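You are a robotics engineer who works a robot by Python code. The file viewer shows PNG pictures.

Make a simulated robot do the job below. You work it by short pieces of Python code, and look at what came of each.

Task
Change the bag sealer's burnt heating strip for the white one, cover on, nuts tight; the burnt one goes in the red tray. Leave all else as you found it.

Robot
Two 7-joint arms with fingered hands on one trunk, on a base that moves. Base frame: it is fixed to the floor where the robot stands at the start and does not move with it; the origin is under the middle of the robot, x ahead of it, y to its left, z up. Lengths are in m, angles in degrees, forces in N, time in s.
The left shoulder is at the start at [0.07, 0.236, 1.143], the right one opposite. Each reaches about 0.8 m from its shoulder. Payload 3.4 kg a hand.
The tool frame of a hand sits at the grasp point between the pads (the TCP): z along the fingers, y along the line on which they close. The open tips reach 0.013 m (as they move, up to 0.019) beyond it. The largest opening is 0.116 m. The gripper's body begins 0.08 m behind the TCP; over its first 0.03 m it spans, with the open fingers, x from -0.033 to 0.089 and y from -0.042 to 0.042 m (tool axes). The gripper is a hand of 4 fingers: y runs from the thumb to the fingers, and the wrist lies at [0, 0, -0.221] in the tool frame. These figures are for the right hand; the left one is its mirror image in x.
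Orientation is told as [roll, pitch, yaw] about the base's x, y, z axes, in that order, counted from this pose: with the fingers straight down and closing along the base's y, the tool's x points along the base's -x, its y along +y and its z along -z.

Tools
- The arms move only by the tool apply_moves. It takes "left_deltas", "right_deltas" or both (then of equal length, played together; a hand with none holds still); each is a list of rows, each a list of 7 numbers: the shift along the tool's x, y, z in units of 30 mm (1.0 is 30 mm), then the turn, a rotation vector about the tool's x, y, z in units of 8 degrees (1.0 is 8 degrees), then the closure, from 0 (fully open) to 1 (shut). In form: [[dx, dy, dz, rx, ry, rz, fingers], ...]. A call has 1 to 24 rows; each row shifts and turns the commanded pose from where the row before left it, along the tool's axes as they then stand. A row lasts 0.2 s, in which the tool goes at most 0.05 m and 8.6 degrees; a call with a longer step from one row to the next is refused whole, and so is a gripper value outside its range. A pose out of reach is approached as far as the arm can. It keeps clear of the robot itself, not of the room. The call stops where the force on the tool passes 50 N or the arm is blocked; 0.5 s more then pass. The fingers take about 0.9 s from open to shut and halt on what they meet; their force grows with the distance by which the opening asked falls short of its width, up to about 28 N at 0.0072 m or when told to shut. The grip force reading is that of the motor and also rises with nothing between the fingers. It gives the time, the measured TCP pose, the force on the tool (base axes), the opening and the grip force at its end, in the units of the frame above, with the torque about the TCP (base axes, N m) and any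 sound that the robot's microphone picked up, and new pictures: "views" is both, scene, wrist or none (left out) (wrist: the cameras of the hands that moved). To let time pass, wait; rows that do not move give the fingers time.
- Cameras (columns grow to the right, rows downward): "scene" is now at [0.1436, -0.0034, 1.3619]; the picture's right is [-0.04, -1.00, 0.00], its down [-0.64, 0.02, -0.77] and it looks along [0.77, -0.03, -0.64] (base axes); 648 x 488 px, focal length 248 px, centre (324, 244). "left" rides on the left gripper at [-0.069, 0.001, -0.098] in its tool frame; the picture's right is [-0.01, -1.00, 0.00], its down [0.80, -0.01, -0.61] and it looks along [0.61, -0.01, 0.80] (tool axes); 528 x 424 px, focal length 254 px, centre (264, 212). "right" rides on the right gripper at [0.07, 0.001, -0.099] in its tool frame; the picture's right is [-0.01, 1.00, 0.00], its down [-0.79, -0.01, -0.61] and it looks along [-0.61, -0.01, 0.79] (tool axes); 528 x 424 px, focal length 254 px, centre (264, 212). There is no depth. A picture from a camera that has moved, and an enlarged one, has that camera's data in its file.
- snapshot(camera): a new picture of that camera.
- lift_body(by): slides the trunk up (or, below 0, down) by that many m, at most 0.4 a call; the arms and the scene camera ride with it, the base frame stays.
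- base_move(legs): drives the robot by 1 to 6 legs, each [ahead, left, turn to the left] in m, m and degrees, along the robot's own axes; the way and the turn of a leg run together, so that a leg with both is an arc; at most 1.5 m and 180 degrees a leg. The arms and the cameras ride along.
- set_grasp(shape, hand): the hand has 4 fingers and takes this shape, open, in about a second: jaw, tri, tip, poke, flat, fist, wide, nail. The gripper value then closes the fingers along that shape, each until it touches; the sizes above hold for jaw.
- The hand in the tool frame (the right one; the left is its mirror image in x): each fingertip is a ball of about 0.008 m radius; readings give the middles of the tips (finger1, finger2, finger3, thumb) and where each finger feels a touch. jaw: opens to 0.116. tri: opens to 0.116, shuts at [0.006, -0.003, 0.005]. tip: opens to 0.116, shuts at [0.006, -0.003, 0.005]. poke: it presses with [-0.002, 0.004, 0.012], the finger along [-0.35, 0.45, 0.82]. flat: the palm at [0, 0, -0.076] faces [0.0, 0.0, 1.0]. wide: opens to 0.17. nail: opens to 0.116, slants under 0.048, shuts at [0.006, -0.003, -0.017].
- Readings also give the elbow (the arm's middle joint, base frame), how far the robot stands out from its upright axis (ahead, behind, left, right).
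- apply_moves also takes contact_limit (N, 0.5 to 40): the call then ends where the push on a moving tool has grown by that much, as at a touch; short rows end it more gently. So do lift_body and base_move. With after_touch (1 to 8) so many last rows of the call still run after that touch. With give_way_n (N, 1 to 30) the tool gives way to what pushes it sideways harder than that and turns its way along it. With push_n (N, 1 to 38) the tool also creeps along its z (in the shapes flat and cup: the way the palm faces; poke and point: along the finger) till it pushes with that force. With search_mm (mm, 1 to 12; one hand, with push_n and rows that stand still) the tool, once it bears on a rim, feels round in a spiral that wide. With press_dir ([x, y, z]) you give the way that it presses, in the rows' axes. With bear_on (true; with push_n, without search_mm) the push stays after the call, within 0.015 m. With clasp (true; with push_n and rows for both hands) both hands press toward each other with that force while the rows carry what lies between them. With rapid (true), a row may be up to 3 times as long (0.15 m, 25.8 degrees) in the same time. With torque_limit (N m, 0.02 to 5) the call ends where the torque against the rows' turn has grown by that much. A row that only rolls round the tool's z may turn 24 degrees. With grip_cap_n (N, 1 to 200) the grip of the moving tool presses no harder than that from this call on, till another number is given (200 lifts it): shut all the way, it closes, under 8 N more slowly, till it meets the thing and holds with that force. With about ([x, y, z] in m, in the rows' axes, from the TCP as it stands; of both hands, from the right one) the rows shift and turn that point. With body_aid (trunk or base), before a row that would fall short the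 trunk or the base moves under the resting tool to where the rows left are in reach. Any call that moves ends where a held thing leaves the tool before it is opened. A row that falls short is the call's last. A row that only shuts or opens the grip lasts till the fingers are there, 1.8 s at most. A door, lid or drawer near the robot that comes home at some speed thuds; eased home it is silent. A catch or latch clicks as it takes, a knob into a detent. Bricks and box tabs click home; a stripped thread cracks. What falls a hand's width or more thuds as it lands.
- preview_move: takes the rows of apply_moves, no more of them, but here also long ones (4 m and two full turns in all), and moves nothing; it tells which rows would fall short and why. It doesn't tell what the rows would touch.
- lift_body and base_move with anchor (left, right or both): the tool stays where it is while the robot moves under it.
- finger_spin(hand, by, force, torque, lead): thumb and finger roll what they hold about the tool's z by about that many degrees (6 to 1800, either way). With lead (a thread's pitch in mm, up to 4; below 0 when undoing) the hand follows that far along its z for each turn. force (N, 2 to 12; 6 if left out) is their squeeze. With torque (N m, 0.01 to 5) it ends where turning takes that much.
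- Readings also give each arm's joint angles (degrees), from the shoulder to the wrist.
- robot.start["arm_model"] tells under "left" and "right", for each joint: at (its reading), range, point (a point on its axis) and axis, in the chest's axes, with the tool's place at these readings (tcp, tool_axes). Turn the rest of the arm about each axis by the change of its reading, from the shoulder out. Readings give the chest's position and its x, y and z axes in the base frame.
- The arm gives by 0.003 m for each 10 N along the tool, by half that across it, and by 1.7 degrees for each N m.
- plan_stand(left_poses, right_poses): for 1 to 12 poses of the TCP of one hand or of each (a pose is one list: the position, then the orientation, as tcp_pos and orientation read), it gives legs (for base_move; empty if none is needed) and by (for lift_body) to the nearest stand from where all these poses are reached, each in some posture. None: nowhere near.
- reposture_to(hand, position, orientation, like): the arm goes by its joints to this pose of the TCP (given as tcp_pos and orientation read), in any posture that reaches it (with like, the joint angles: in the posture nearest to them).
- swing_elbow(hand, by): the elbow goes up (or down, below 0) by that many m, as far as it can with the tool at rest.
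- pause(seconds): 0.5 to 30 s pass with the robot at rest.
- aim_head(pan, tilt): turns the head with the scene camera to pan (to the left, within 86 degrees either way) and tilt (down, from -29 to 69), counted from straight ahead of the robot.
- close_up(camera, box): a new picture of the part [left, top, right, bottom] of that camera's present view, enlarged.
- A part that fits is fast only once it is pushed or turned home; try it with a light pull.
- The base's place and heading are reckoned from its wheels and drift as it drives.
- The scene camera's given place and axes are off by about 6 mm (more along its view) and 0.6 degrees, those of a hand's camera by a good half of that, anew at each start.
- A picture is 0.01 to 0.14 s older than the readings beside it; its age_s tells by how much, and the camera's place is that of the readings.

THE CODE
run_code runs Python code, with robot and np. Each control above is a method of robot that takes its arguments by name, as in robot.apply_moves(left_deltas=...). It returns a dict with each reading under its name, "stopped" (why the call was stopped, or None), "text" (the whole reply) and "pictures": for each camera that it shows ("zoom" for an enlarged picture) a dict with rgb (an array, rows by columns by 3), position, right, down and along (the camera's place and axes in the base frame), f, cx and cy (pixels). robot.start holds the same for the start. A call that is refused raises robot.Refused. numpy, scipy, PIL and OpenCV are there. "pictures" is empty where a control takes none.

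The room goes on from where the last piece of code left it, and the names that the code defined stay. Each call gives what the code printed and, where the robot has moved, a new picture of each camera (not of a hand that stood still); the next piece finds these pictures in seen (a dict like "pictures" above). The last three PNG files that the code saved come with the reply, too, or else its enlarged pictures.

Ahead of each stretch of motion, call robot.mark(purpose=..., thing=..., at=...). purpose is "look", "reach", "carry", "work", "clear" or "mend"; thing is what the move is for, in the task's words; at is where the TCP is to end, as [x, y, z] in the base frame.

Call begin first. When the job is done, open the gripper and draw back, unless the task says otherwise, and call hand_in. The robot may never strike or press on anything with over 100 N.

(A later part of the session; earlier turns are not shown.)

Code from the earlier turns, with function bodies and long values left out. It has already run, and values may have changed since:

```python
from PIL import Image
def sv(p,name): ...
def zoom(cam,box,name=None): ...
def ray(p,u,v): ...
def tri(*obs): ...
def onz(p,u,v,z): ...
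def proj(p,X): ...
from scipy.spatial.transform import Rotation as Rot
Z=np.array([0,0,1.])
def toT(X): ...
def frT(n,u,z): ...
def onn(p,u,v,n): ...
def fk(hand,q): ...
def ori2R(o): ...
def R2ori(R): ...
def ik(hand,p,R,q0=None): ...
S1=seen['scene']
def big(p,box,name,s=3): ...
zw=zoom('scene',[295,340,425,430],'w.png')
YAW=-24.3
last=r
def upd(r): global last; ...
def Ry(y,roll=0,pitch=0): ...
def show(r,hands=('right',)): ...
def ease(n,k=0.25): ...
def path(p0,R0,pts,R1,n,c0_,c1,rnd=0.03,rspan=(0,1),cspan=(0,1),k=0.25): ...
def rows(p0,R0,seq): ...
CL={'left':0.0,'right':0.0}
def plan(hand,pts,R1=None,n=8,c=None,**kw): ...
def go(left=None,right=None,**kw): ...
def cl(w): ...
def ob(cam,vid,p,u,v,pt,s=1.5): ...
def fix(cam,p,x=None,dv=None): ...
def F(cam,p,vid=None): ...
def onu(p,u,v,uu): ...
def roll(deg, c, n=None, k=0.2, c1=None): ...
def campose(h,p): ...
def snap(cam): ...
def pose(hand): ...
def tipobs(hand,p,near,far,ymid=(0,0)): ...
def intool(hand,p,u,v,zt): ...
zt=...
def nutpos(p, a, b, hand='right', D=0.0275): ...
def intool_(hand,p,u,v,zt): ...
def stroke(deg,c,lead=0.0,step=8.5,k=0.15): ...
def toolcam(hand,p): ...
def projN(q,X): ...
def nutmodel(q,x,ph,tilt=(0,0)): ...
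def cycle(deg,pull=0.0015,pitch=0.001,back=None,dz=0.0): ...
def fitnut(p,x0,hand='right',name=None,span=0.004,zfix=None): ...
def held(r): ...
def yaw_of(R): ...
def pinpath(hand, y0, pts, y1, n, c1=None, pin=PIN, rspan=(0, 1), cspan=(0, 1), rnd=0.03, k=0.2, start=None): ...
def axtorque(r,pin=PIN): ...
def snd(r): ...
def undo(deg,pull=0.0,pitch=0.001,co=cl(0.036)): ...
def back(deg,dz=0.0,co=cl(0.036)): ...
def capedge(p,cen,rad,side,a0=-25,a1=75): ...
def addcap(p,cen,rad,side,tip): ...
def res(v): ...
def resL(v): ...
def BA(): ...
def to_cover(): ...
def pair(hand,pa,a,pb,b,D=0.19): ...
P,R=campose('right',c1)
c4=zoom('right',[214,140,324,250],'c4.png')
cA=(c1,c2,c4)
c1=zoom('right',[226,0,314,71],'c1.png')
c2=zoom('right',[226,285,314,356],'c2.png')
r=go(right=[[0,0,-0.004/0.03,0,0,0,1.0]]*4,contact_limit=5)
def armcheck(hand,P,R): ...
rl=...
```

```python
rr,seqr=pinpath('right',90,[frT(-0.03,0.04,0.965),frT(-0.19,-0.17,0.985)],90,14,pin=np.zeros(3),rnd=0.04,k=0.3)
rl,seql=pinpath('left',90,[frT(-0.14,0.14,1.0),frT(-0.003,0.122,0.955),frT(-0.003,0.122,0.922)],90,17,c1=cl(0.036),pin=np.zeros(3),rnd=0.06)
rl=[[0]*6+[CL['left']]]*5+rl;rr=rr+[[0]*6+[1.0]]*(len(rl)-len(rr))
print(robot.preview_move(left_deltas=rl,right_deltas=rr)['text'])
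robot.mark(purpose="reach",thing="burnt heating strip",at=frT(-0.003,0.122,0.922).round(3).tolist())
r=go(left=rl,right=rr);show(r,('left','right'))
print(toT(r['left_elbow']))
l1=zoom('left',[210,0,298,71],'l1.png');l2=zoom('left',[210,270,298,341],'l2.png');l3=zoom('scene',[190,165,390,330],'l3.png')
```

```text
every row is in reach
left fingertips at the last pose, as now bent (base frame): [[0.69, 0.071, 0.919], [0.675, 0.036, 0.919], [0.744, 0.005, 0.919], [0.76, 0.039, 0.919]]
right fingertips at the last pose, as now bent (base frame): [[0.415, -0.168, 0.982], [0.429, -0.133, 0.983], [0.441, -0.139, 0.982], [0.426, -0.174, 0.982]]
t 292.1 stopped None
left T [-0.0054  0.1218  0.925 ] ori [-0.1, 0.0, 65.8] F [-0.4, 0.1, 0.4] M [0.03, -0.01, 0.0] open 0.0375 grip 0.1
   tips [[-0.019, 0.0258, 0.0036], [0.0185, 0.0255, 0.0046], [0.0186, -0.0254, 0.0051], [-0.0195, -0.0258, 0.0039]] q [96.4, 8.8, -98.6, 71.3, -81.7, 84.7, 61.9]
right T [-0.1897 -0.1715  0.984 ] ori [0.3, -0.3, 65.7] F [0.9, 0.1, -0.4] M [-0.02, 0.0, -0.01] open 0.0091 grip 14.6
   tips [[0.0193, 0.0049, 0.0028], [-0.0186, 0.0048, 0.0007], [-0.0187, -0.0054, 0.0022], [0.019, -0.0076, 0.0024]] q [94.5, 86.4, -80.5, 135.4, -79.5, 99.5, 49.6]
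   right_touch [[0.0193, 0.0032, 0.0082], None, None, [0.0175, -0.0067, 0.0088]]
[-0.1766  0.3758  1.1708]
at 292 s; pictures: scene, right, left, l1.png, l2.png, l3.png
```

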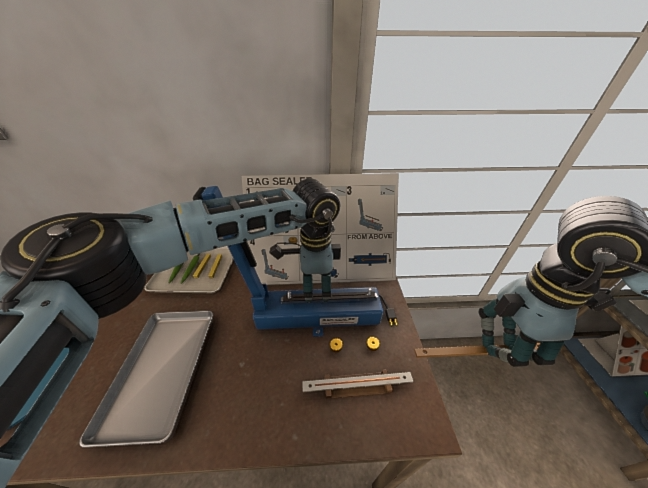

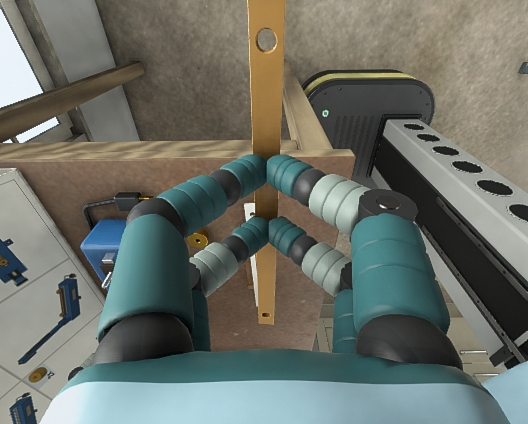

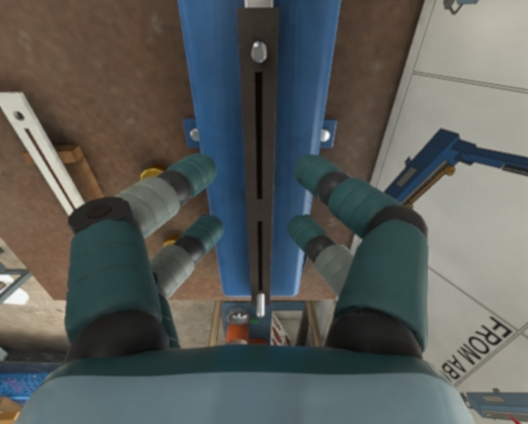

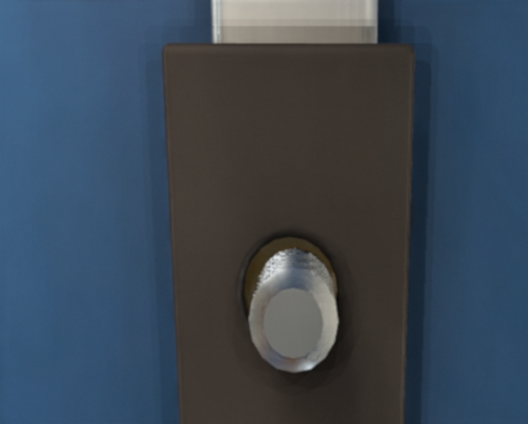

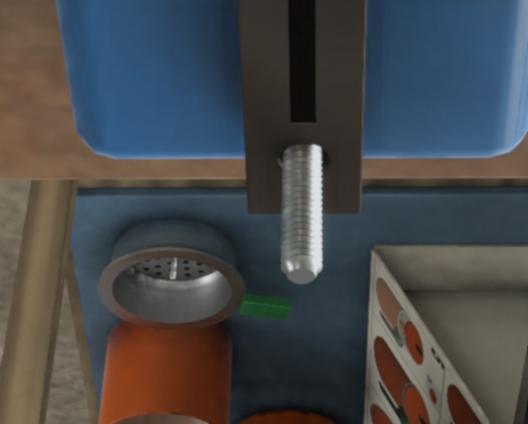

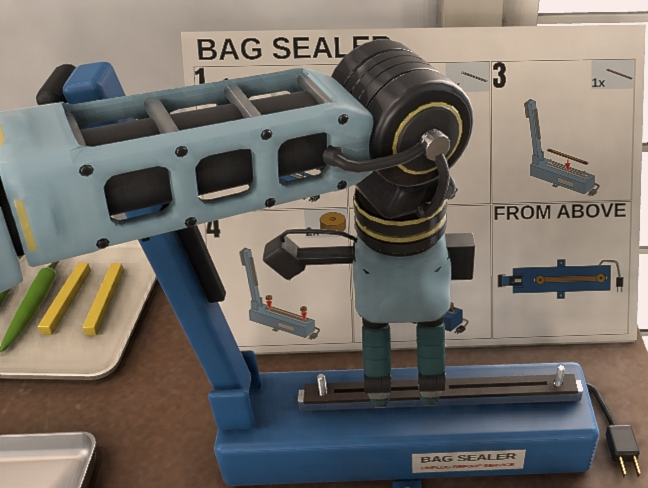

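```python
c1=zoom('right',[226,0,314,71],'c1.png');c2=zoom('right',[226,285,314,356]);c4=zoom('right',[214,140,324,250]);c5=zoom('scene',[455,305,545,380],'c5.png')
W=Image.new('RGB',(528*2,424*2))
for k,p in enumerate((cA[1],c2,cA[2],c4)): W.paste(Image.fromarray(np.asarray(p['rgb']).astype('uint8')),(528*(k%2),424*(k//2)))
W.save('cmp.png')
```

```text
at 292 s; pictures: c1.png, c5.png, cmp.png
```

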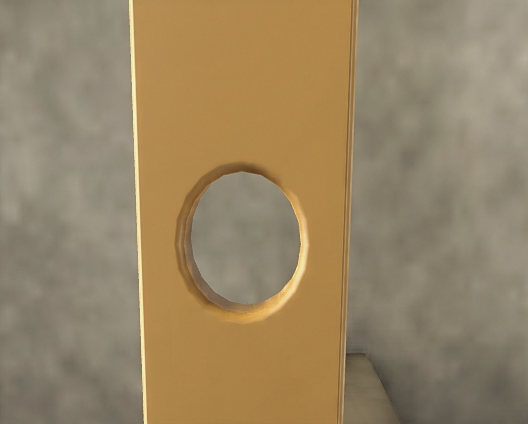

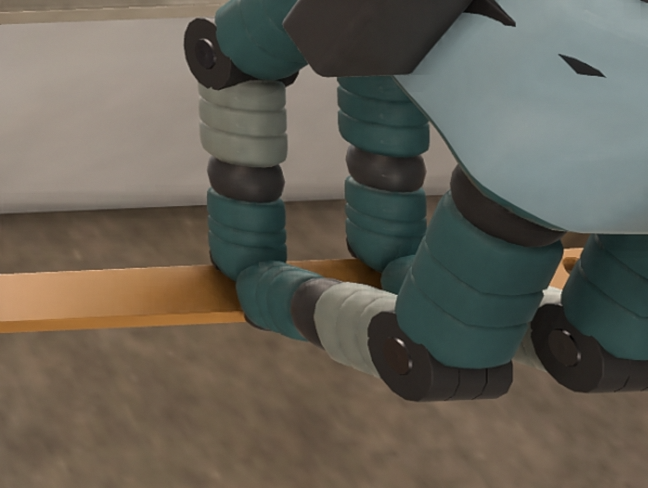

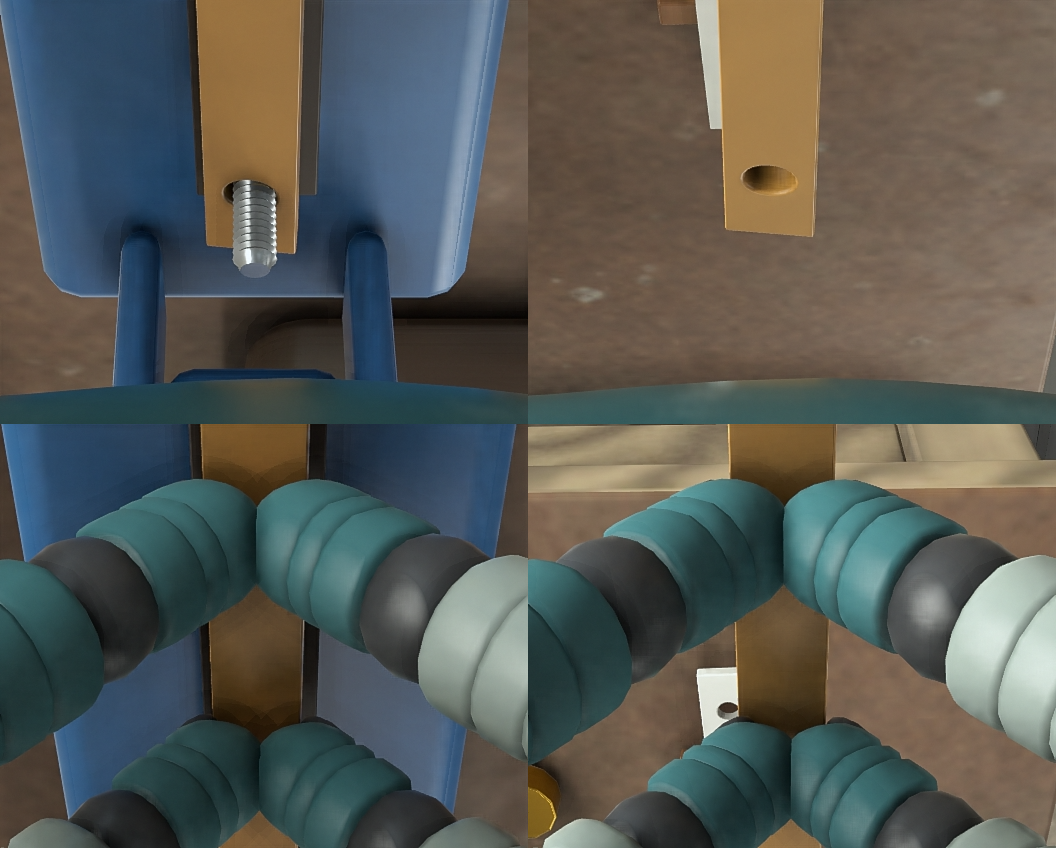

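```python
S=fix('scene',seen['scene'])
print('front edge',toT(onz(S,300,465,0.8205)),toT(onz(S,430,457,0.8205)),'corner',toT(onz(S,461,454,0.8205)))
a=fix('scene',zw);print('rest near ends',toT(onz(a,172,311,0.8205)),toT(onz(a,474,284,0.8205)),'far',toT(onz(a,163,193,0.834)),toT(onz(a,450,169,0.834)))
COVER_PARK=frT(-0.247,0.0,0)
rr,seq=pinpath('right',90,[frT(-0.225,-0.07,0.885),COVER_PARK+Z*0.86,COVER_PARK+Z*0.848],90,16,pin=np.zeros(3),rnd=0.05,k=0.35)
for p,R,c in seq: print(toT(p),end=' ')
print(robot.preview_move(right_deltas=rr)['text'])
```

```text
front edge [-0.2941  0.1582  0.8205] [-0.2928 -0.0604  0.8205] corner [-0.291  -0.1145  0.8205]
rest near ends [-0.1973  0.1051  0.8205] [-0.1925 -0.0158  0.8205] far [-0.1584  0.1068  0.834 ] [-0.1536 -0.0131  0.834 ]
[-0.19   -0.1684  0.985 ] [-0.1915 -0.1644  0.9809] [-0.1939 -0.1577  0.9741] [-0.1972 -0.1483  0.9646] [-0.2015 -0.1362  0.9523] [-0.2067 -0.1214  0.9373] [-0.2121 -0.1064  0.922 ] [-0.2175 -0.091   0.9071] [-0.2232 -0.0744  0.8936] [-0.2291 -0.0565  0.882 ] [-0.2352 -0.0376  0.8734] [-0.2402 -0.0216  0.8674] [-0.2439 -0.0098  0.8614] [-0.2462 -0.0025  0.8552] [-2.47e-01 -1.00e-04  8.50e-01] [-0.247 -0.     0.848] right hand would fall short: row 9 (row 9: joint 4 at its end (1 is at the shoulder); short by 0.012 m and 0.0 degrees; another posture of the arm reaches the last pose; with body_aid the robot looks for a place from which the rows are in reach)
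right fingertips at the last pose, as now bent (base frame): [[0.432, 0.01, 0.844], [0.448, 0.044, 0.845], [0.458, 0.04, 0.844], [0.444, 0.004, 0.844]]
at 292 s; pictures: scene
```

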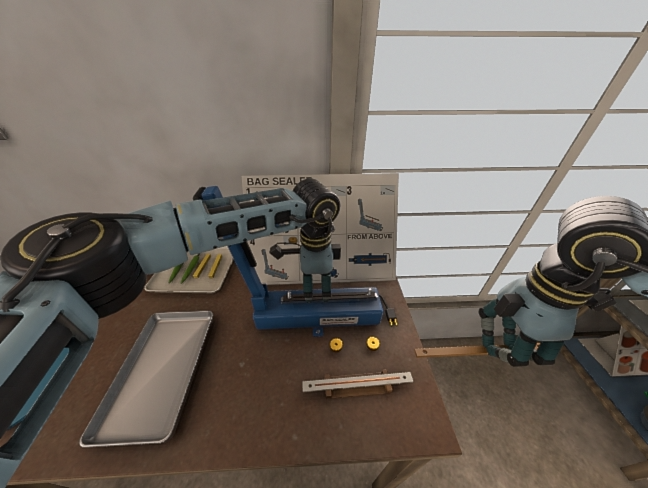

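```python
COVER_PARK=frT(-0.243,0.025,0)
rr,seq=pinpath('right',90,[frT(-0.19,-0.05,0.895),frT(-0.235,0.018,0.868),COVER_PARK+Z*0.846],90,17,pin=np.zeros(3),rnd=0.04,k=0.35)
pv=robot.preview_move(right_deltas=rr)['text'];print(pv)
if 'every row' in pv:
    robot.mark(purpose="mend",thing="cover",at=(COVER_PARK+Z*0.835).round(3).tolist())
    r=go(right=rr);show(r)
    c1=zoom('right',[226,0,314,71],'c1.png');c2=zoom('right',[226,285,314,356],'c2.png')
```

```text
every row is in reach
right fingertips at the last pose, as now bent (base frame): [[0.446, 0.031, 0.842], [0.462, 0.065, 0.843], [0.472, 0.061, 0.842], [0.458, 0.025, 0.842]]
t 295.9 stopped None
right T [-0.2441  0.0253  0.843 ] ori [-0.1, -0.1, 65.8] F [0.1, -1.0, -0.7] M [0.02, 0.01, 0.02] open 0.009 grip 14.0
   tips [[0.0193, 0.0049, 0.0028], [-0.0186, 0.0048, 0.0007], [-0.0187, -0.0054, 0.0022], [0.019, -0.0076, 0.0024]] q [79.7, 43.5, -99.4, 139.3, -107.7, 85.1, 97.0]
   right_touch [[0.0188, 0.0025, 0.0075], None, None, [0.0182, -0.0054, 0.0082]]
at 296 s; pictures: scene, right, c1.png, c2.png
```

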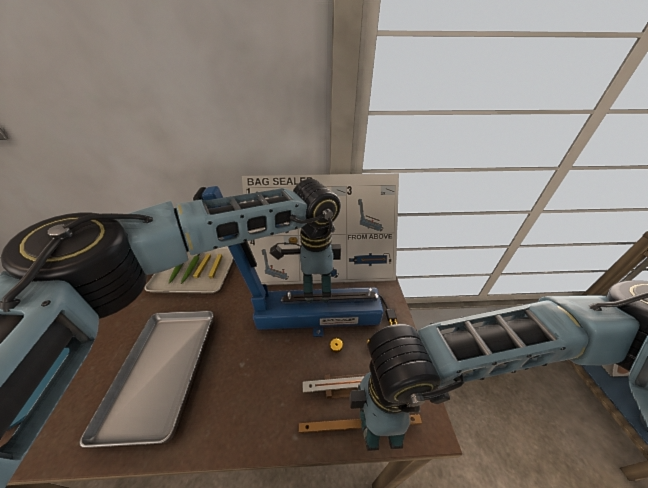

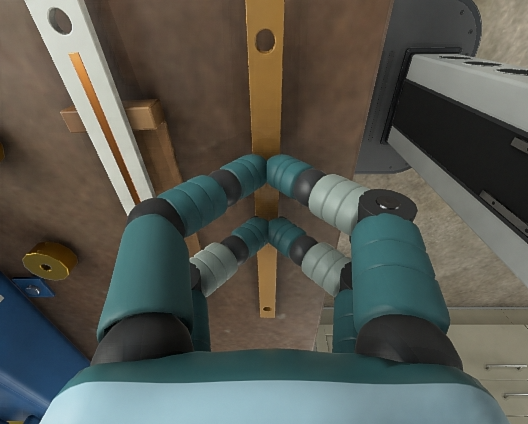

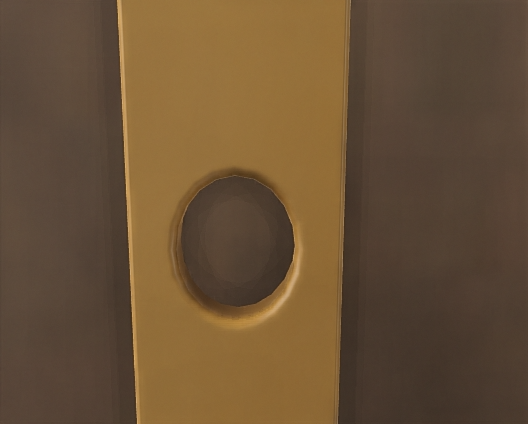

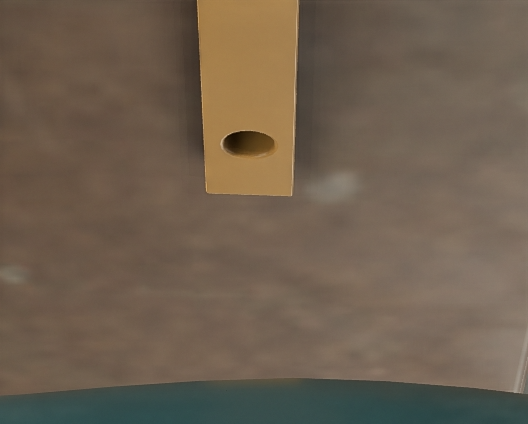

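```python
r=go(right=[[0,0,0.0015/0.03,0,0,0,1.0]]*6,contact_limit=2.5);show(r)
r=go(right=[[0,0,0,0,0,0,cl(0.026)]]);show(r)
c1=zoom('right',[226,0,314,71],'c1.png');c2=zoom('right',[226,285,314,356],'c2.png')
a=fix('scene',zt)
for zz in (0.84,0.85): print(zz,[toT(onz(a,u,v,zz))[:2].tolist() for u,v in((90,232),(172,157),(497,222),(530,150))])
print('base',toT(onz(a,105,249,0.8205)),toT(onz(a,480,246,0.8205)))
print('rim height',toT(onn(a,300,228,toT(onz(a,300,246,0.8205))[0]-0.004)))
pLl,pRl=pair('left',l1,(293,323),l2,(301,275));print('posts',pLl,pRl)
hLl,hRl=pair('left',l1,(289,292),l2,(304,160));print('holes',hLl,hRl)
for p,v,us in((l1,292,(174,408)),(l2,160,(245,363))): print([intool('left',p,u,v,hLl[2]).tolist() for u in us])
P,R=campose('left',l1);print(toT(P),R2ori(R),[toT(P+R@x) for x in(pLl,pRl,hLl,hRl)])
```

```text
t 297.0 stopped stopped in row 4 (right hand): the held thing left the tool; the commanded pose is now the measured one
right T [-0.2427  0.025   0.8415] ori [-0.1, 0.0, 65.9] F [-1.2, 0.6, 0.4] M [0.03, 0.05, 0.02] open 0.0029 grip 14.0
   tips [[0.0195, 0.0043, 0.0019], [-0.0189, 0.0044, 0.0044], [-0.0187, -0.0055, 0.0039], [0.0194, -0.0069, 0.0031]] q [79.5, 43.6, -99.6, 139.0, -108.0, 84.8, 96.7]
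t 298.1 stopped None
right T [-0.2428  0.0246  0.8411] ori [0.0, 0.0, 65.9] F [-0.5, 0.3, 0.1] M [-0.01, 0.03, 0.0] open 0.0255 grip 0.0
   tips [[0.0188, 0.0208, 0.005], [-0.019, 0.0215, 0.0047], [-0.0189, -0.0196, 0.0054], [0.0185, -0.0219, 0.0049]] q [79.5, 43.7, -99.7, 139.0, -108.1, 84.8, 96.6]
   left_mean force [-0.08, 0.12, 0.0]
   right_mean force [0.17, 0.12, -0.21]
Traceback (most recent call last):
  File "code71", line 5, in <module>
    a=fix('scene',zt)
  File "code15", line 15, in fix
    A=np.array([p['right'],p['down'],p['along']]).T
                ~^^^^^^^^^
TypeError: 'float' object is not subscriptable
at 298 s; pictures: scene, right, c1.png, c2.png
```

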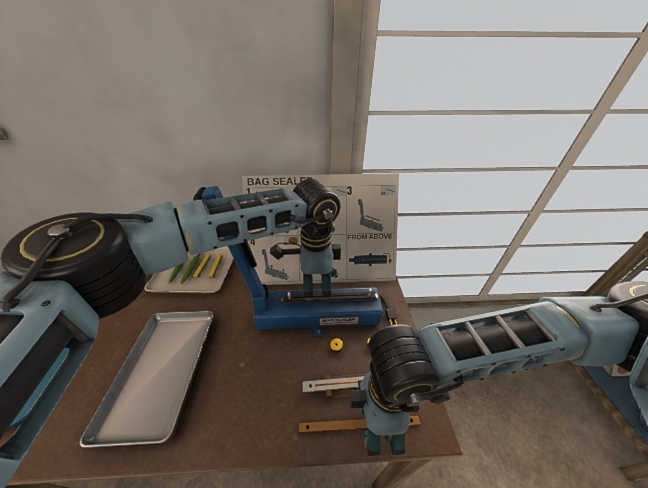

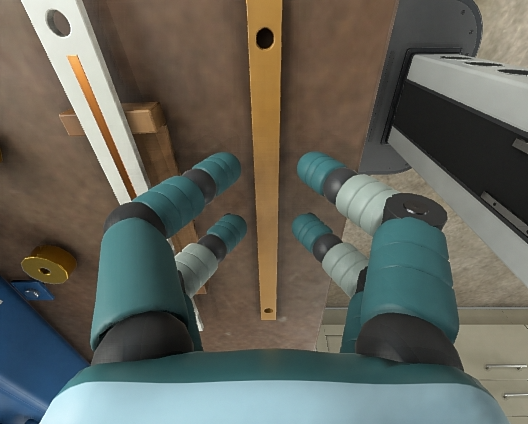

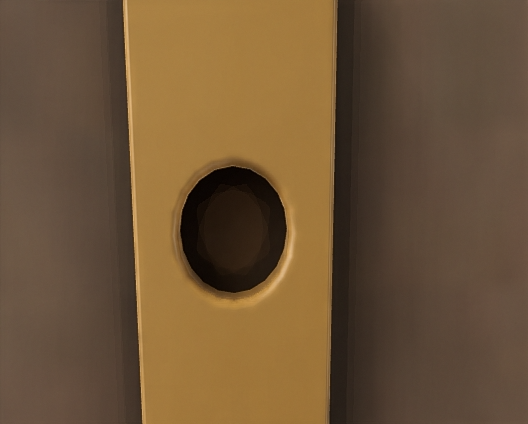

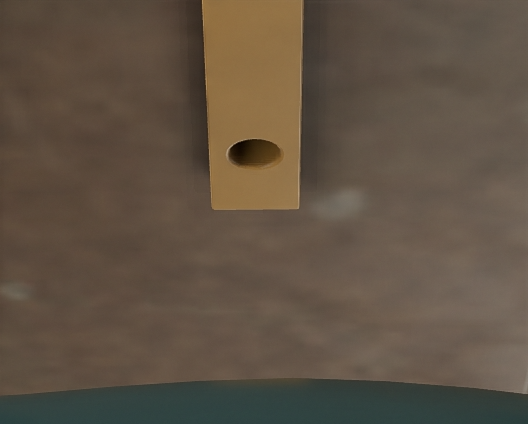

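```python
a=fix('scene',S1);m=lambda u,v:(25+u/4.05,214.75+v/4.05)
for zz in (0.84,0.85): print(zz,[toT(onz(a,*m(u,v),zz))[:2].tolist() for u,v in((90,232),(172,157),(497,222),(530,150))])
print('base',toT(onz(a,*m(105,249),0.8205)),toT(onz(a,*m(480,246),0.8205)))
print('rim height',toT(onn(a,*m(300,228),toT(onz(a,*m(300,246),0.8205))[0]-0.004)))
pLl,pRl=pair('left',l1,(293,323),l2,(301,275));print('posts',pLl,pRl)
hLl,hRl=pair('left',l1,(289,292),l2,(304,160));print('holes',hLl,hRl)
for p,v,us in((l1,292,(174,408)),(l2,160,(245,363))): print([intool('left',p,u,v,hLl[2]).tolist() for u in us])
P,R=campose('left',l1);print(toT(P),R2ori(R),[toT(P+R@x) for x in(pLl,pRl,hLl,hRl)])
cR,cL=pair('right',c1,(233,231),c2,(255,154));P,R=campose('right',c1);print('cover',cR,cL,toT(P+R@cR),toT(P+R@cL))
```

```text
0.84 [[0.1579, 0.9079], [0.2388, 0.9101], [0.1566, 0.6208], [0.2362, 0.635]]
0.85 [[0.1477, 0.8929], [0.2271, 0.8951], [0.1463, 0.6114], [0.2245, 0.6253]]
base [0.1597 0.912  0.8205] [0.1518 0.6394 0.8205]
rim height [0.153  0.7562 0.8429]
posts [-0.0643 -0.0013  0.0138] [ 0.1257 -0.001   0.0138]
holes [-0.0644 -0.0008  0.0325] [ 0.1256 -0.0013  0.0325]
[[-0.0644, 0.0079, 0.0325], [-0.0645, -0.0098, 0.0325]]
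[[0.1256, 0.0077, 0.0325], [0.1256, -0.0103, 0.0325]]
[-0.0036  0.1214  0.9239] [-0.16889526 -0.08751325 65.82669396] [array([-0.0024,  0.1858,  0.9102]), array([-0.0023, -0.0042,  0.9099]), array([-0.0029,  0.1859,  0.8915]), array([-0.0019, -0.0041,  0.8912])]
cover [ 0.0686 -0.0019  0.016 ] [-0.1214 -0.0002  0.016 ] [-0.2404 -0.0425  0.8254] [-0.2421  0.1475  0.8255]
at 298 s; pictures: none, as the robot has not moved
```

```python
robot.mark(purpose="reach",thing="burnt heating strip",at=frT(-0.003,0.122,0.893).round(3).tolist())
rr,seq=pinpath('right',90,[frT(-0.243,0.025,0.885),frT(-0.19,-0.03,0.92),frT(-0.19,-0.12,0.93)],90,10,pin=np.zeros(3),rnd=0.03,k=0.3,c1=cl(0.036),cspan=(0.3,1))
d=np.array([0,-0.001,0.031])
rl=[[*map(float,d*s/0.03),0,0,0,cl(0.036)+(cl(0.03)-cl(0.036))*(i+1)/10] for i,s in enumerate(np.diff(np.r_[0,ease(10,0.4)]))]
pv=robot.preview_move(left_deltas=rl,right_deltas=rr)['text'];print(pv)
if 'every row' in pv:
    r=go(left=rl,right=rr);show(r,('left','right'))
    l1=zoom('left',[210,15,298,86],'l1.png');l2=zoom('left',[210,285,298,356],'l2.png');l3=zoom('left',[200,150,310,238],'l3.png')
```

```text
every row is in reach
left fingertips at the last pose, as now bent (base frame): [[0.701, 0.065, 0.89], [0.685, 0.03, 0.89], [0.733, 0.009, 0.889], [0.748, 0.043, 0.89]]
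right fingertips at the last pose, as now bent (base frame): [[0.42, -0.117, 0.924], [0.435, -0.082, 0.924], [0.473, -0.099, 0.924], [0.458, -0.134, 0.924]]
t 300.5 stopped None
left T [-0.0029  0.1204  0.8933] ori [-0.1, 0.0, 65.8] F [0.0, -0.4, -0.2] M [-0.04, -0.03, 0.01] open 0.0303 grip 0.1
   tips [[-0.0186, 0.0238, 0.005], [0.0189, 0.0231, 0.0051], [0.0188, -0.0234, 0.0036], [-0.019, -0.0231, 0.0045]] q [93.4, 8.2, -100.3, 70.3, -83.6, 81.8, 61.6]
right T [-0.1877 -0.123   0.9289] ori [0.0, -0.2, 65.9] F [-0.3, -0.1, 0.4] M [0.01, 0.03, -0.01] open 0.0346 grip 0.0
   tips [[0.0192, 0.0262, 0.0055], [-0.0192, 0.0249, 0.0059], [-0.0185, -0.0253, 0.0052], [0.0192, -0.0262, 0.0052]] q [87.5, 78.0, -85.8, 138.4, -89.1, 91.3, 60.2]
at 301 s; pictures: scene, right, left, l1.png, l2.png, l3.png
```

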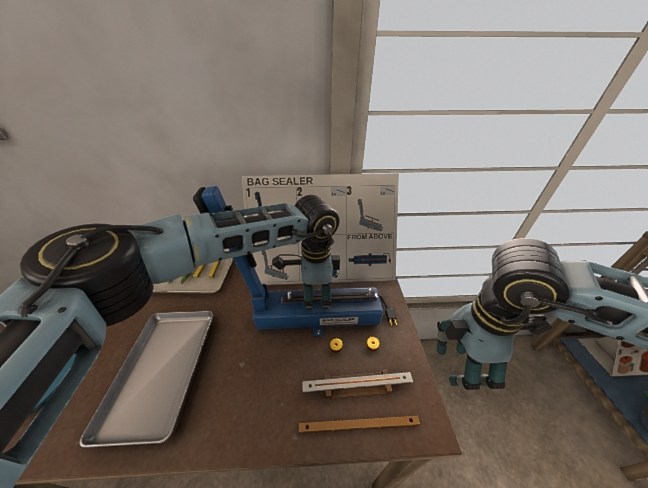

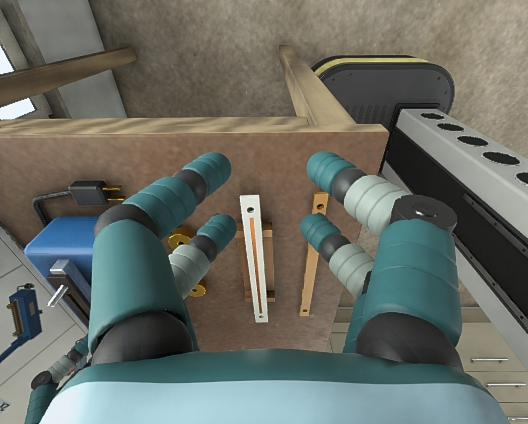

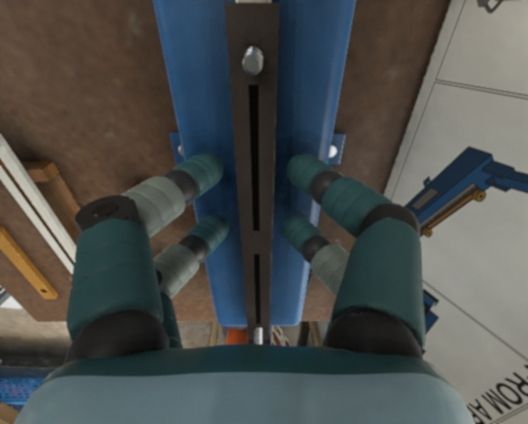

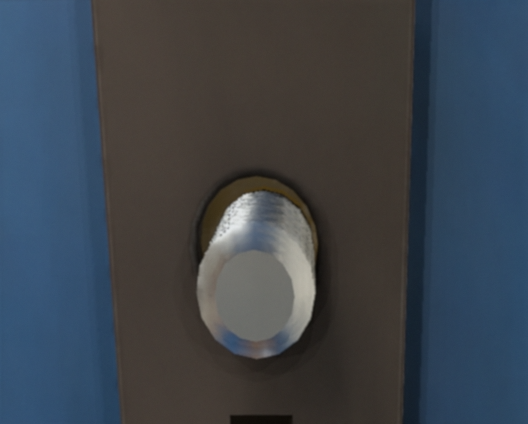

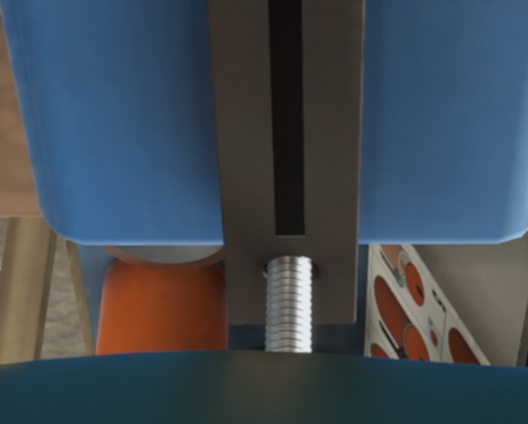

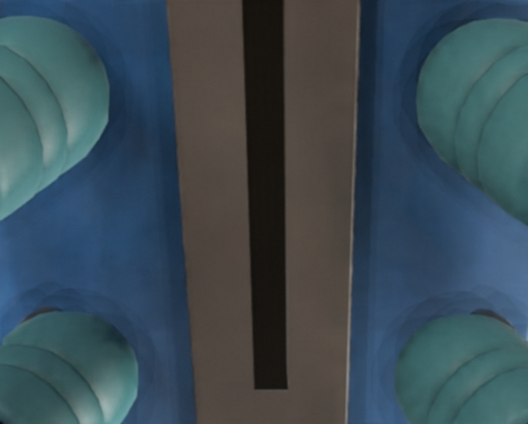

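```python
hLl,hRl=pair('left',l1,(257,250),l2,(291,270));print('holes',hLl,hRl)
dz=hLl[2]-0.0018
rl=([[0,0,float(dz/0.03),0,0,0,CL['left']]] if abs(dz)>0.0007 else [])+[[0]*6+[1.0]]*3
r=go(left=rl,grip_cap_n=10);show(r,('left',))
l1=zoom('left',[210,15,298,86],'l1.png');l2=zoom('left',[210,285,298,356],'l2.png')
```

```text
holes [-0.0647  0.0006  0.0013] [0.1253 0.0002 0.0013]
t 302.0 stopped None
left T [-0.0029  0.1206  0.8935] ori [-0.1, 0.0, 65.8] F [0.0, -0.7, -0.1] M [0.03, -0.01, -0.04] open 0.0136 grip 9.7
   tips [[-0.0191, 0.0138, 0.0035], [0.0187, 0.0155, 0.0046], [0.0191, -0.0142, 0.0042], [-0.0185, -0.014, 0.0045]] q [93.5, 8.2, -100.3, 70.5, -83.6, 81.8, 61.6]
   left_mean force [0.04, -0.21, 0.12]
   left_touch [[-0.0187, 0.0089, 0.0041], [0.0198, 0.0097, 0.0045], [0.0192, -0.0088, 0.0038], [-0.0192, -0.0094, 0.0035]]
   right_mean force [-0.13, 0.12, -0.09]
at 302 s; pictures: scene, left, l1.png, l2.png
```

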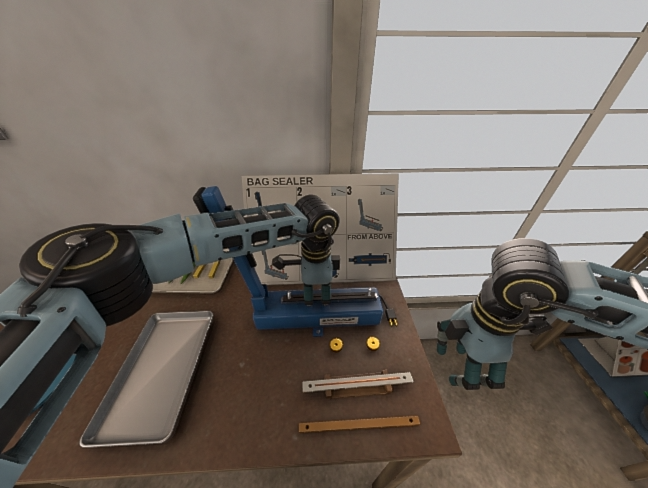

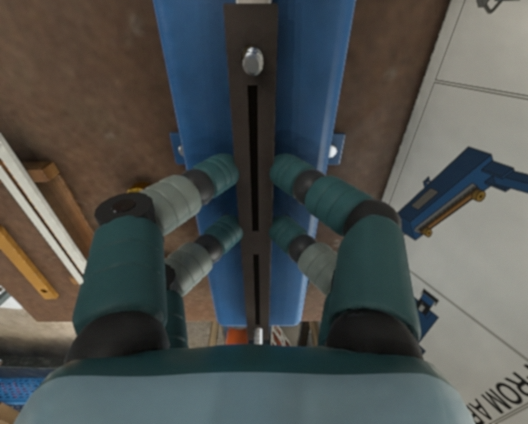

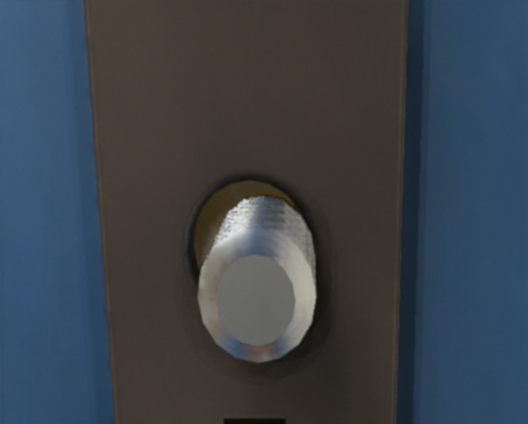

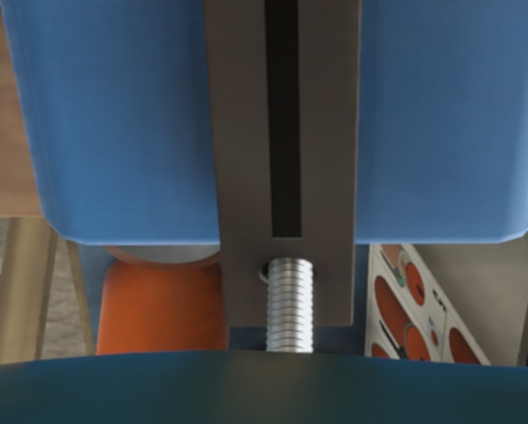

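```python
robot.mark(purpose="carry",thing="burnt heating strip",at=frT(-0.003,0.122,0.925).round(3).tolist())
r=go(left=[[0,-0.0004/0.03,-0.002/0.03,0,0,0,1.0]]+[[0,0,-0.004/0.03,0,0,0,1.0]]*7,contact_limit=5);show(r,('left',))
l1=zoom('left',[210,15,298,86],'l1.png');l2=zoom('left',[210,285,298,356],'l2.png');l3=zoom('scene',[272,262,392,332],'l3.png')
```

```text
t 304.2 stopped None
left T [-0.0043  0.1218  0.9247] ori [-0.1, 0.0, 65.8] F [0.9, 0.0, 0.3] M [-0.02, 0.04, 0.0] open 0.0139 grip 9.9
   tips [[-0.0191, 0.0147, 0.0045], [0.019, 0.0141, 0.0039], [0.0191, -0.0142, 0.0042], [-0.0185, -0.014, 0.0045]] q [96.2, 8.5, -98.4, 70.8, -81.9, 84.8, 61.6]
   left_touch [[-0.0187, 0.0082, 0.0048], [0.0188, 0.009, 0.0042], [0.0188, -0.0088, 0.004], [-0.0198, -0.0092, 0.0038]]
at 304 s; pictures: scene, left, l1.png, l2.png, l3.png
```

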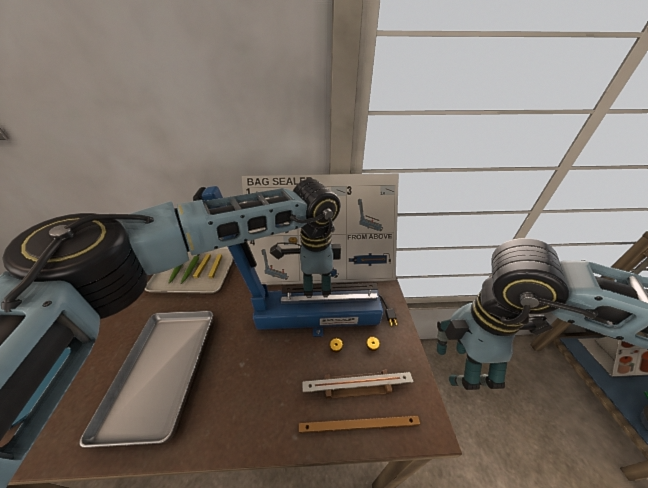

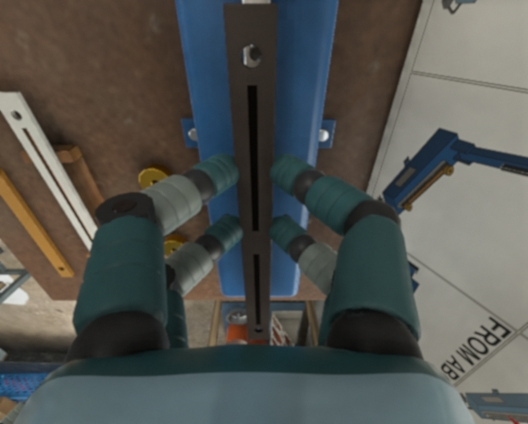

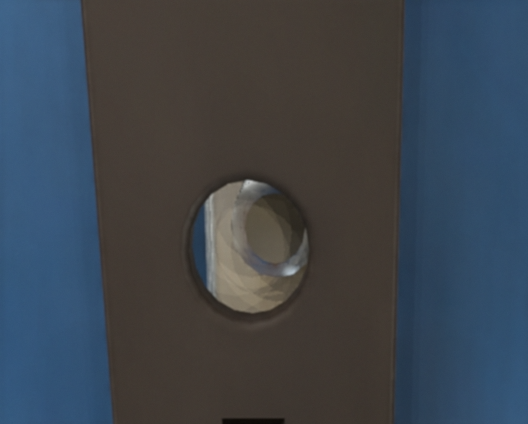

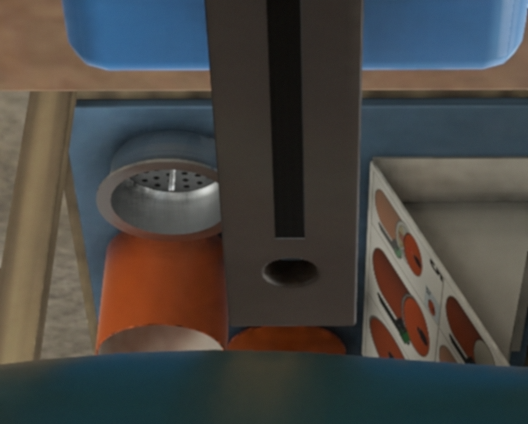

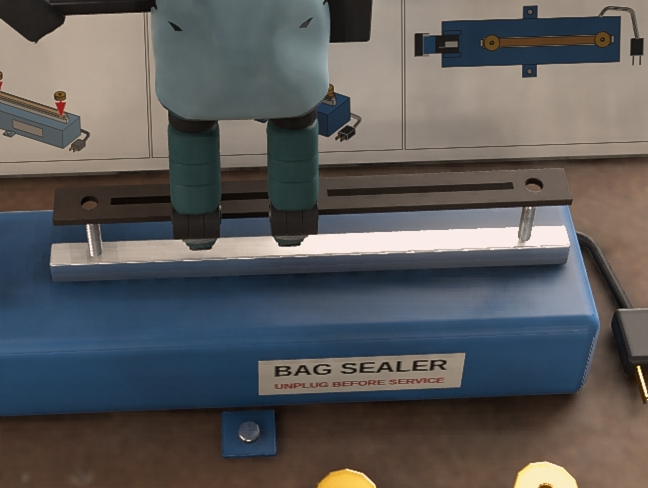

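```python
def standcheck(n,u,hd,hand,P,R,q0):
    a=np.radians(YAW+hd);CA=Rot.from_rotvec([0,0,a]).as_matrix();cp=frT(n,u,1.1435)+CA@np.array([0.004,0,0])
    q,e,el=ik(hand,CA.T@(P-cp),CA.T@R,q0);return q,e,toT(cp+CA@el)
qR=[88,35,-88,93,-92,90,60];qL=last['left_joint angles']
for st in((-0.45,0.46,-10),):
    print('tray',standcheck(*st,'left',frT(0.19,0.78,0.84),Ry(90),qL),standcheck(*st,'left',frT(0.19,0.78,0.92),Ry(90),qL))
    for nm,n,u,z,y in(('white',-0.174,0.018,0.84,92),('place',-0.003,0.065,0.90,90),('cover',-0.241,0.025,0.82,90),('nutR',-0.113,0,0.836,0),('nutL',-0.113,0.083,0.836,0),('postR',0.017,0,0.915,180),('postR',-0.022,0,0.915,0),('postL',0.017,0.188,0.915,180),('postL',-0.022,0.188,0.915,0)):
        q0=list(qR);q0[6]=110-y
        print(nm,y,standcheck(*st,'right',frT(n,u,z),Ry(y),q0))
print(toT([0.2461,0.2528,0]))
```

```text
tray (array([  86.,   47., -102.,   51.,  -83.,   77.,   14.]), 0.0, array([-0.1046,  0.8235,  1.1255])) (array([  95.,   49., -101.,   55.,  -83.,   86.,   15.]), 0.0, array([-0.1103,  0.8317,  1.1575]))
white 92 (array([ 80.,  94., -96., 123., -98.,  76.,  18.]), 0.0, array([-0.459 , -0.0573,  1.1385]))
place 90 (array([ 86.,  58., -89.,  91., -92.,  88.,  23.]), 0.0, array([-0.2933, -0.0276,  1.1325]))
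cover 90 (array([  76.,  106., -101.,  134., -104.,   70.,   19.]), 0.0, array([-0.5182, -0.0418,  1.1505]))
nutR 0 (array([ 80.,  82., -95., 108., -96.,  77., 107.]), 0.0, array([-0.4034, -0.059 ,  1.1305]))
nutL 0 (array([ 79.,  76., -95., 118., -99.,  78., 123.]), 0.0, array([-0.3764, -0.0556,  1.1245]))
postR 180 (array([ 87.,  57., -88.,  77., -91.,  90., -80.]), 0.0, array([-0.2867, -0.0247,  1.1375]))
postR 0 (array([ 87.,  65., -88.,  89., -91.,  90., 103.]), 0.0, array([-0.3242, -0.0415,  1.1385]))
postL 180 (array([ 87.,  43., -88.,  93., -92.,  90., -50.]), 0.0, array([-0.234 ,  0.0147,  1.1355]))
postL 0 (array([ 87.,  49., -88., 104., -92.,  90., 135.]), 0.0, array([-0.2579, -0.0054,  1.1355]))
[-0.5219  0.1246  0.    ]
at 304 s; pictures: none, as the robot has not moved
```

```python
robot.mark(purpose="carry",thing="burnt heating strip",at=frT(0.19,0.785,0.84).round(3).tolist())
rl,seq=pinpath('left',90,[frT(-0.015,0.122,0.942),frT(-0.13,0.135,0.945),frT(-0.17,0.33,0.945)],90,13,pin=np.zeros(3),rnd=0.06,k=0.3)
r=go(left=rl);show(r,('left',))
if not r['stopped'] and r.get('left_touch') and all(r['left_touch']):
    t=np.radians(-10);V=np.array([[np.sin(t),-(1-np.cos(t))],[1-np.cos(t),np.sin(t)]])/t
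    leg=np.linalg.solve(V,[0.072,0.335]);print(leg)
    r=upd(robot.base_move(legs=[[float(leg[0]),float(leg[1]),-10.0]]));show(r,('left','right'));print(r['robot x, y, heading'],toT([*r['robot x, y, heading'][:2],0]))
    ztr=zoom('scene',[110,195,330,325],'tray.png')
```

```text
t 308.1 stopped None
left T [-0.1729  0.3298  0.9452] ori [-0.1, 0.0, 65.8] F [0.0, 0.4, -0.1] M [-0.02, -0.01, 0.02] open 0.0135 grip 10.4
   tips [[-0.0191, 0.0147, 0.0045], [0.019, 0.0141, 0.0039], [0.0191, -0.0142, 0.0042], [-0.0185, -0.014, 0.0045]] q [104.1, 66.0, -99.1, 134.5, -83.5, 88.6, 68.2]
   left_touch [[-0.0186, 0.0091, 0.0042], [0.0186, 0.0092, 0.0045], [0.0181, -0.0088, 0.004], [-0.0192, -0.0088, 0.0037]]
[0.04258287 0.34043236]
t 310.7 stopped None
left T [-0.0673  0.5906  0.9468] ori [-0.1, 0.0, 55.7] F [0.1, 0.6, -0.4] M [-0.01, 0.03, -0.02] open 0.0135 grip 10.2
   tips [[-0.0191, 0.0147, 0.0045], [0.019, 0.0141, 0.0039], [0.0191, -0.0142, 0.0042], [-0.0185, -0.014, 0.0045]] q [104.1, 66.0, -99.1, 134.4, -83.4, 88.7, 68.1]
right T [-0.1616  0.1503  0.9295] ori [-0.1, -0.1, 55.9] F [0.0, -1.0, -0.2] M [0.05, 0.01, 0.01] open 0.0346 grip 0.1
   tips [[0.0192, 0.0262, 0.0055], [-0.0192, 0.0249, 0.0059], [-0.0185, -0.0253, 0.0052], [0.0192, -0.0262, 0.0052]] q [87.7, 77.8, -85.6, 138.3, -88.9, 91.6, 60.3]
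   left_touch [[-0.0189, 0.0093, 0.0054], [0.0195, 0.0087, 0.0043], [0.0192, -0.0087, 0.004], [-0.0193, -0.0085, 0.0045]]
[0.4516, 0.5169, -34.4] [-0.4433  0.4498  0.    ]
at 311 s; pictures: scene, right, left, tray.png
```

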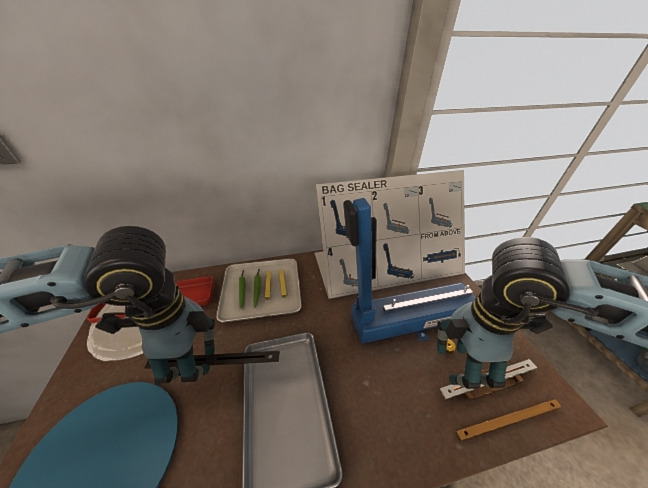

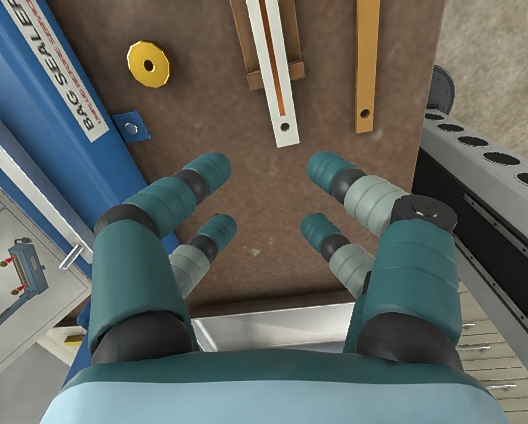

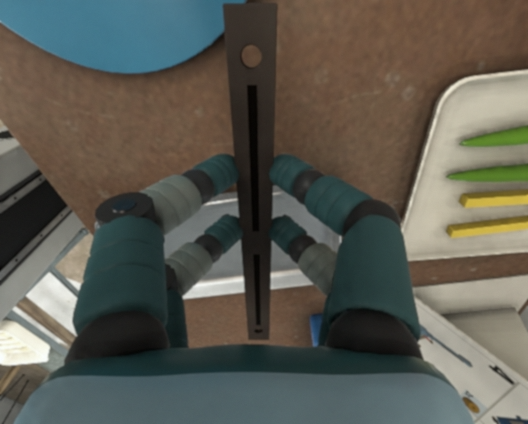

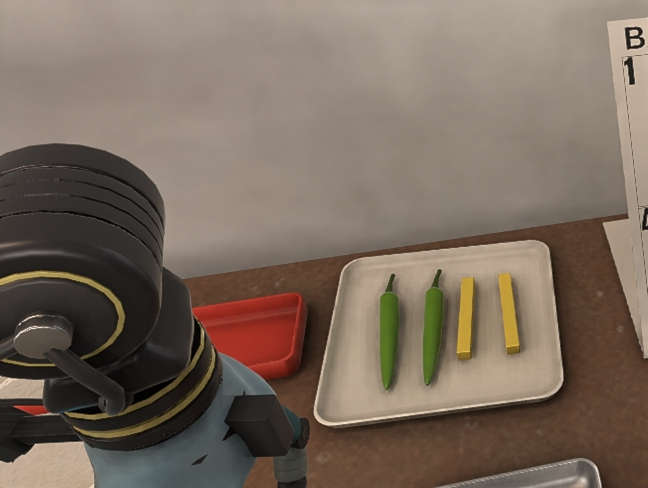

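```python
a=fix('scene',ztr);print('tray',toT(onz(a,304,293,0.845)),toT(onz(a,299,358,0.845)),toT(onz(a,195,306,0.845)),'back edge',toT(onz(a,300,262,0.8205)))
S=fix('scene',seen['scene']);print('tray left',toT(onz(S,88,319,0.845)))
print('cover',toT(onz(S,550,405,0.8255)),toT(onz(S,465,433,0.8255)),'white',toT(onz(S,530,365,0.8383)),toT(onz(S,447,392,0.8383)))
Rr=fix('right',seen['right']);print('wL',toT(onz(Rr,285.5,127,0.8383)),'cL',toT(onz(Rr,365,114,0.8255)),'nutL',toT(onz(Rr,149,66,0.8365)),'pL',toT(onz(Rr,63,267,0.9108)))
zw3=zoom('scene',[430,350,570,450],'w3.png');zs3=zoom('scene',[375,268,483,330],'s3.png')
```

```text
tray [0.2295 0.626  0.845 ] [0.1492 0.6208 0.845 ] [0.2339 0.7243 0.845 ] back edge [0.3023 0.6453 0.8205]
tray left [0.1486 0.9025 0.845 ]
cover [-0.2347 -0.0344  0.8255] [-0.2388  0.1519  0.8255] white [-0.1668 -0.0489  0.8383] [-0.176   0.1509  0.8383]
wL [-0.1756  0.1441  0.8383] cL [-0.239   0.1497  0.8255] nutL [-0.0902  0.0871  0.8365] pL [-0.0016  0.1909  0.9108]
at 311 s; pictures: w3.png, s3.png
```

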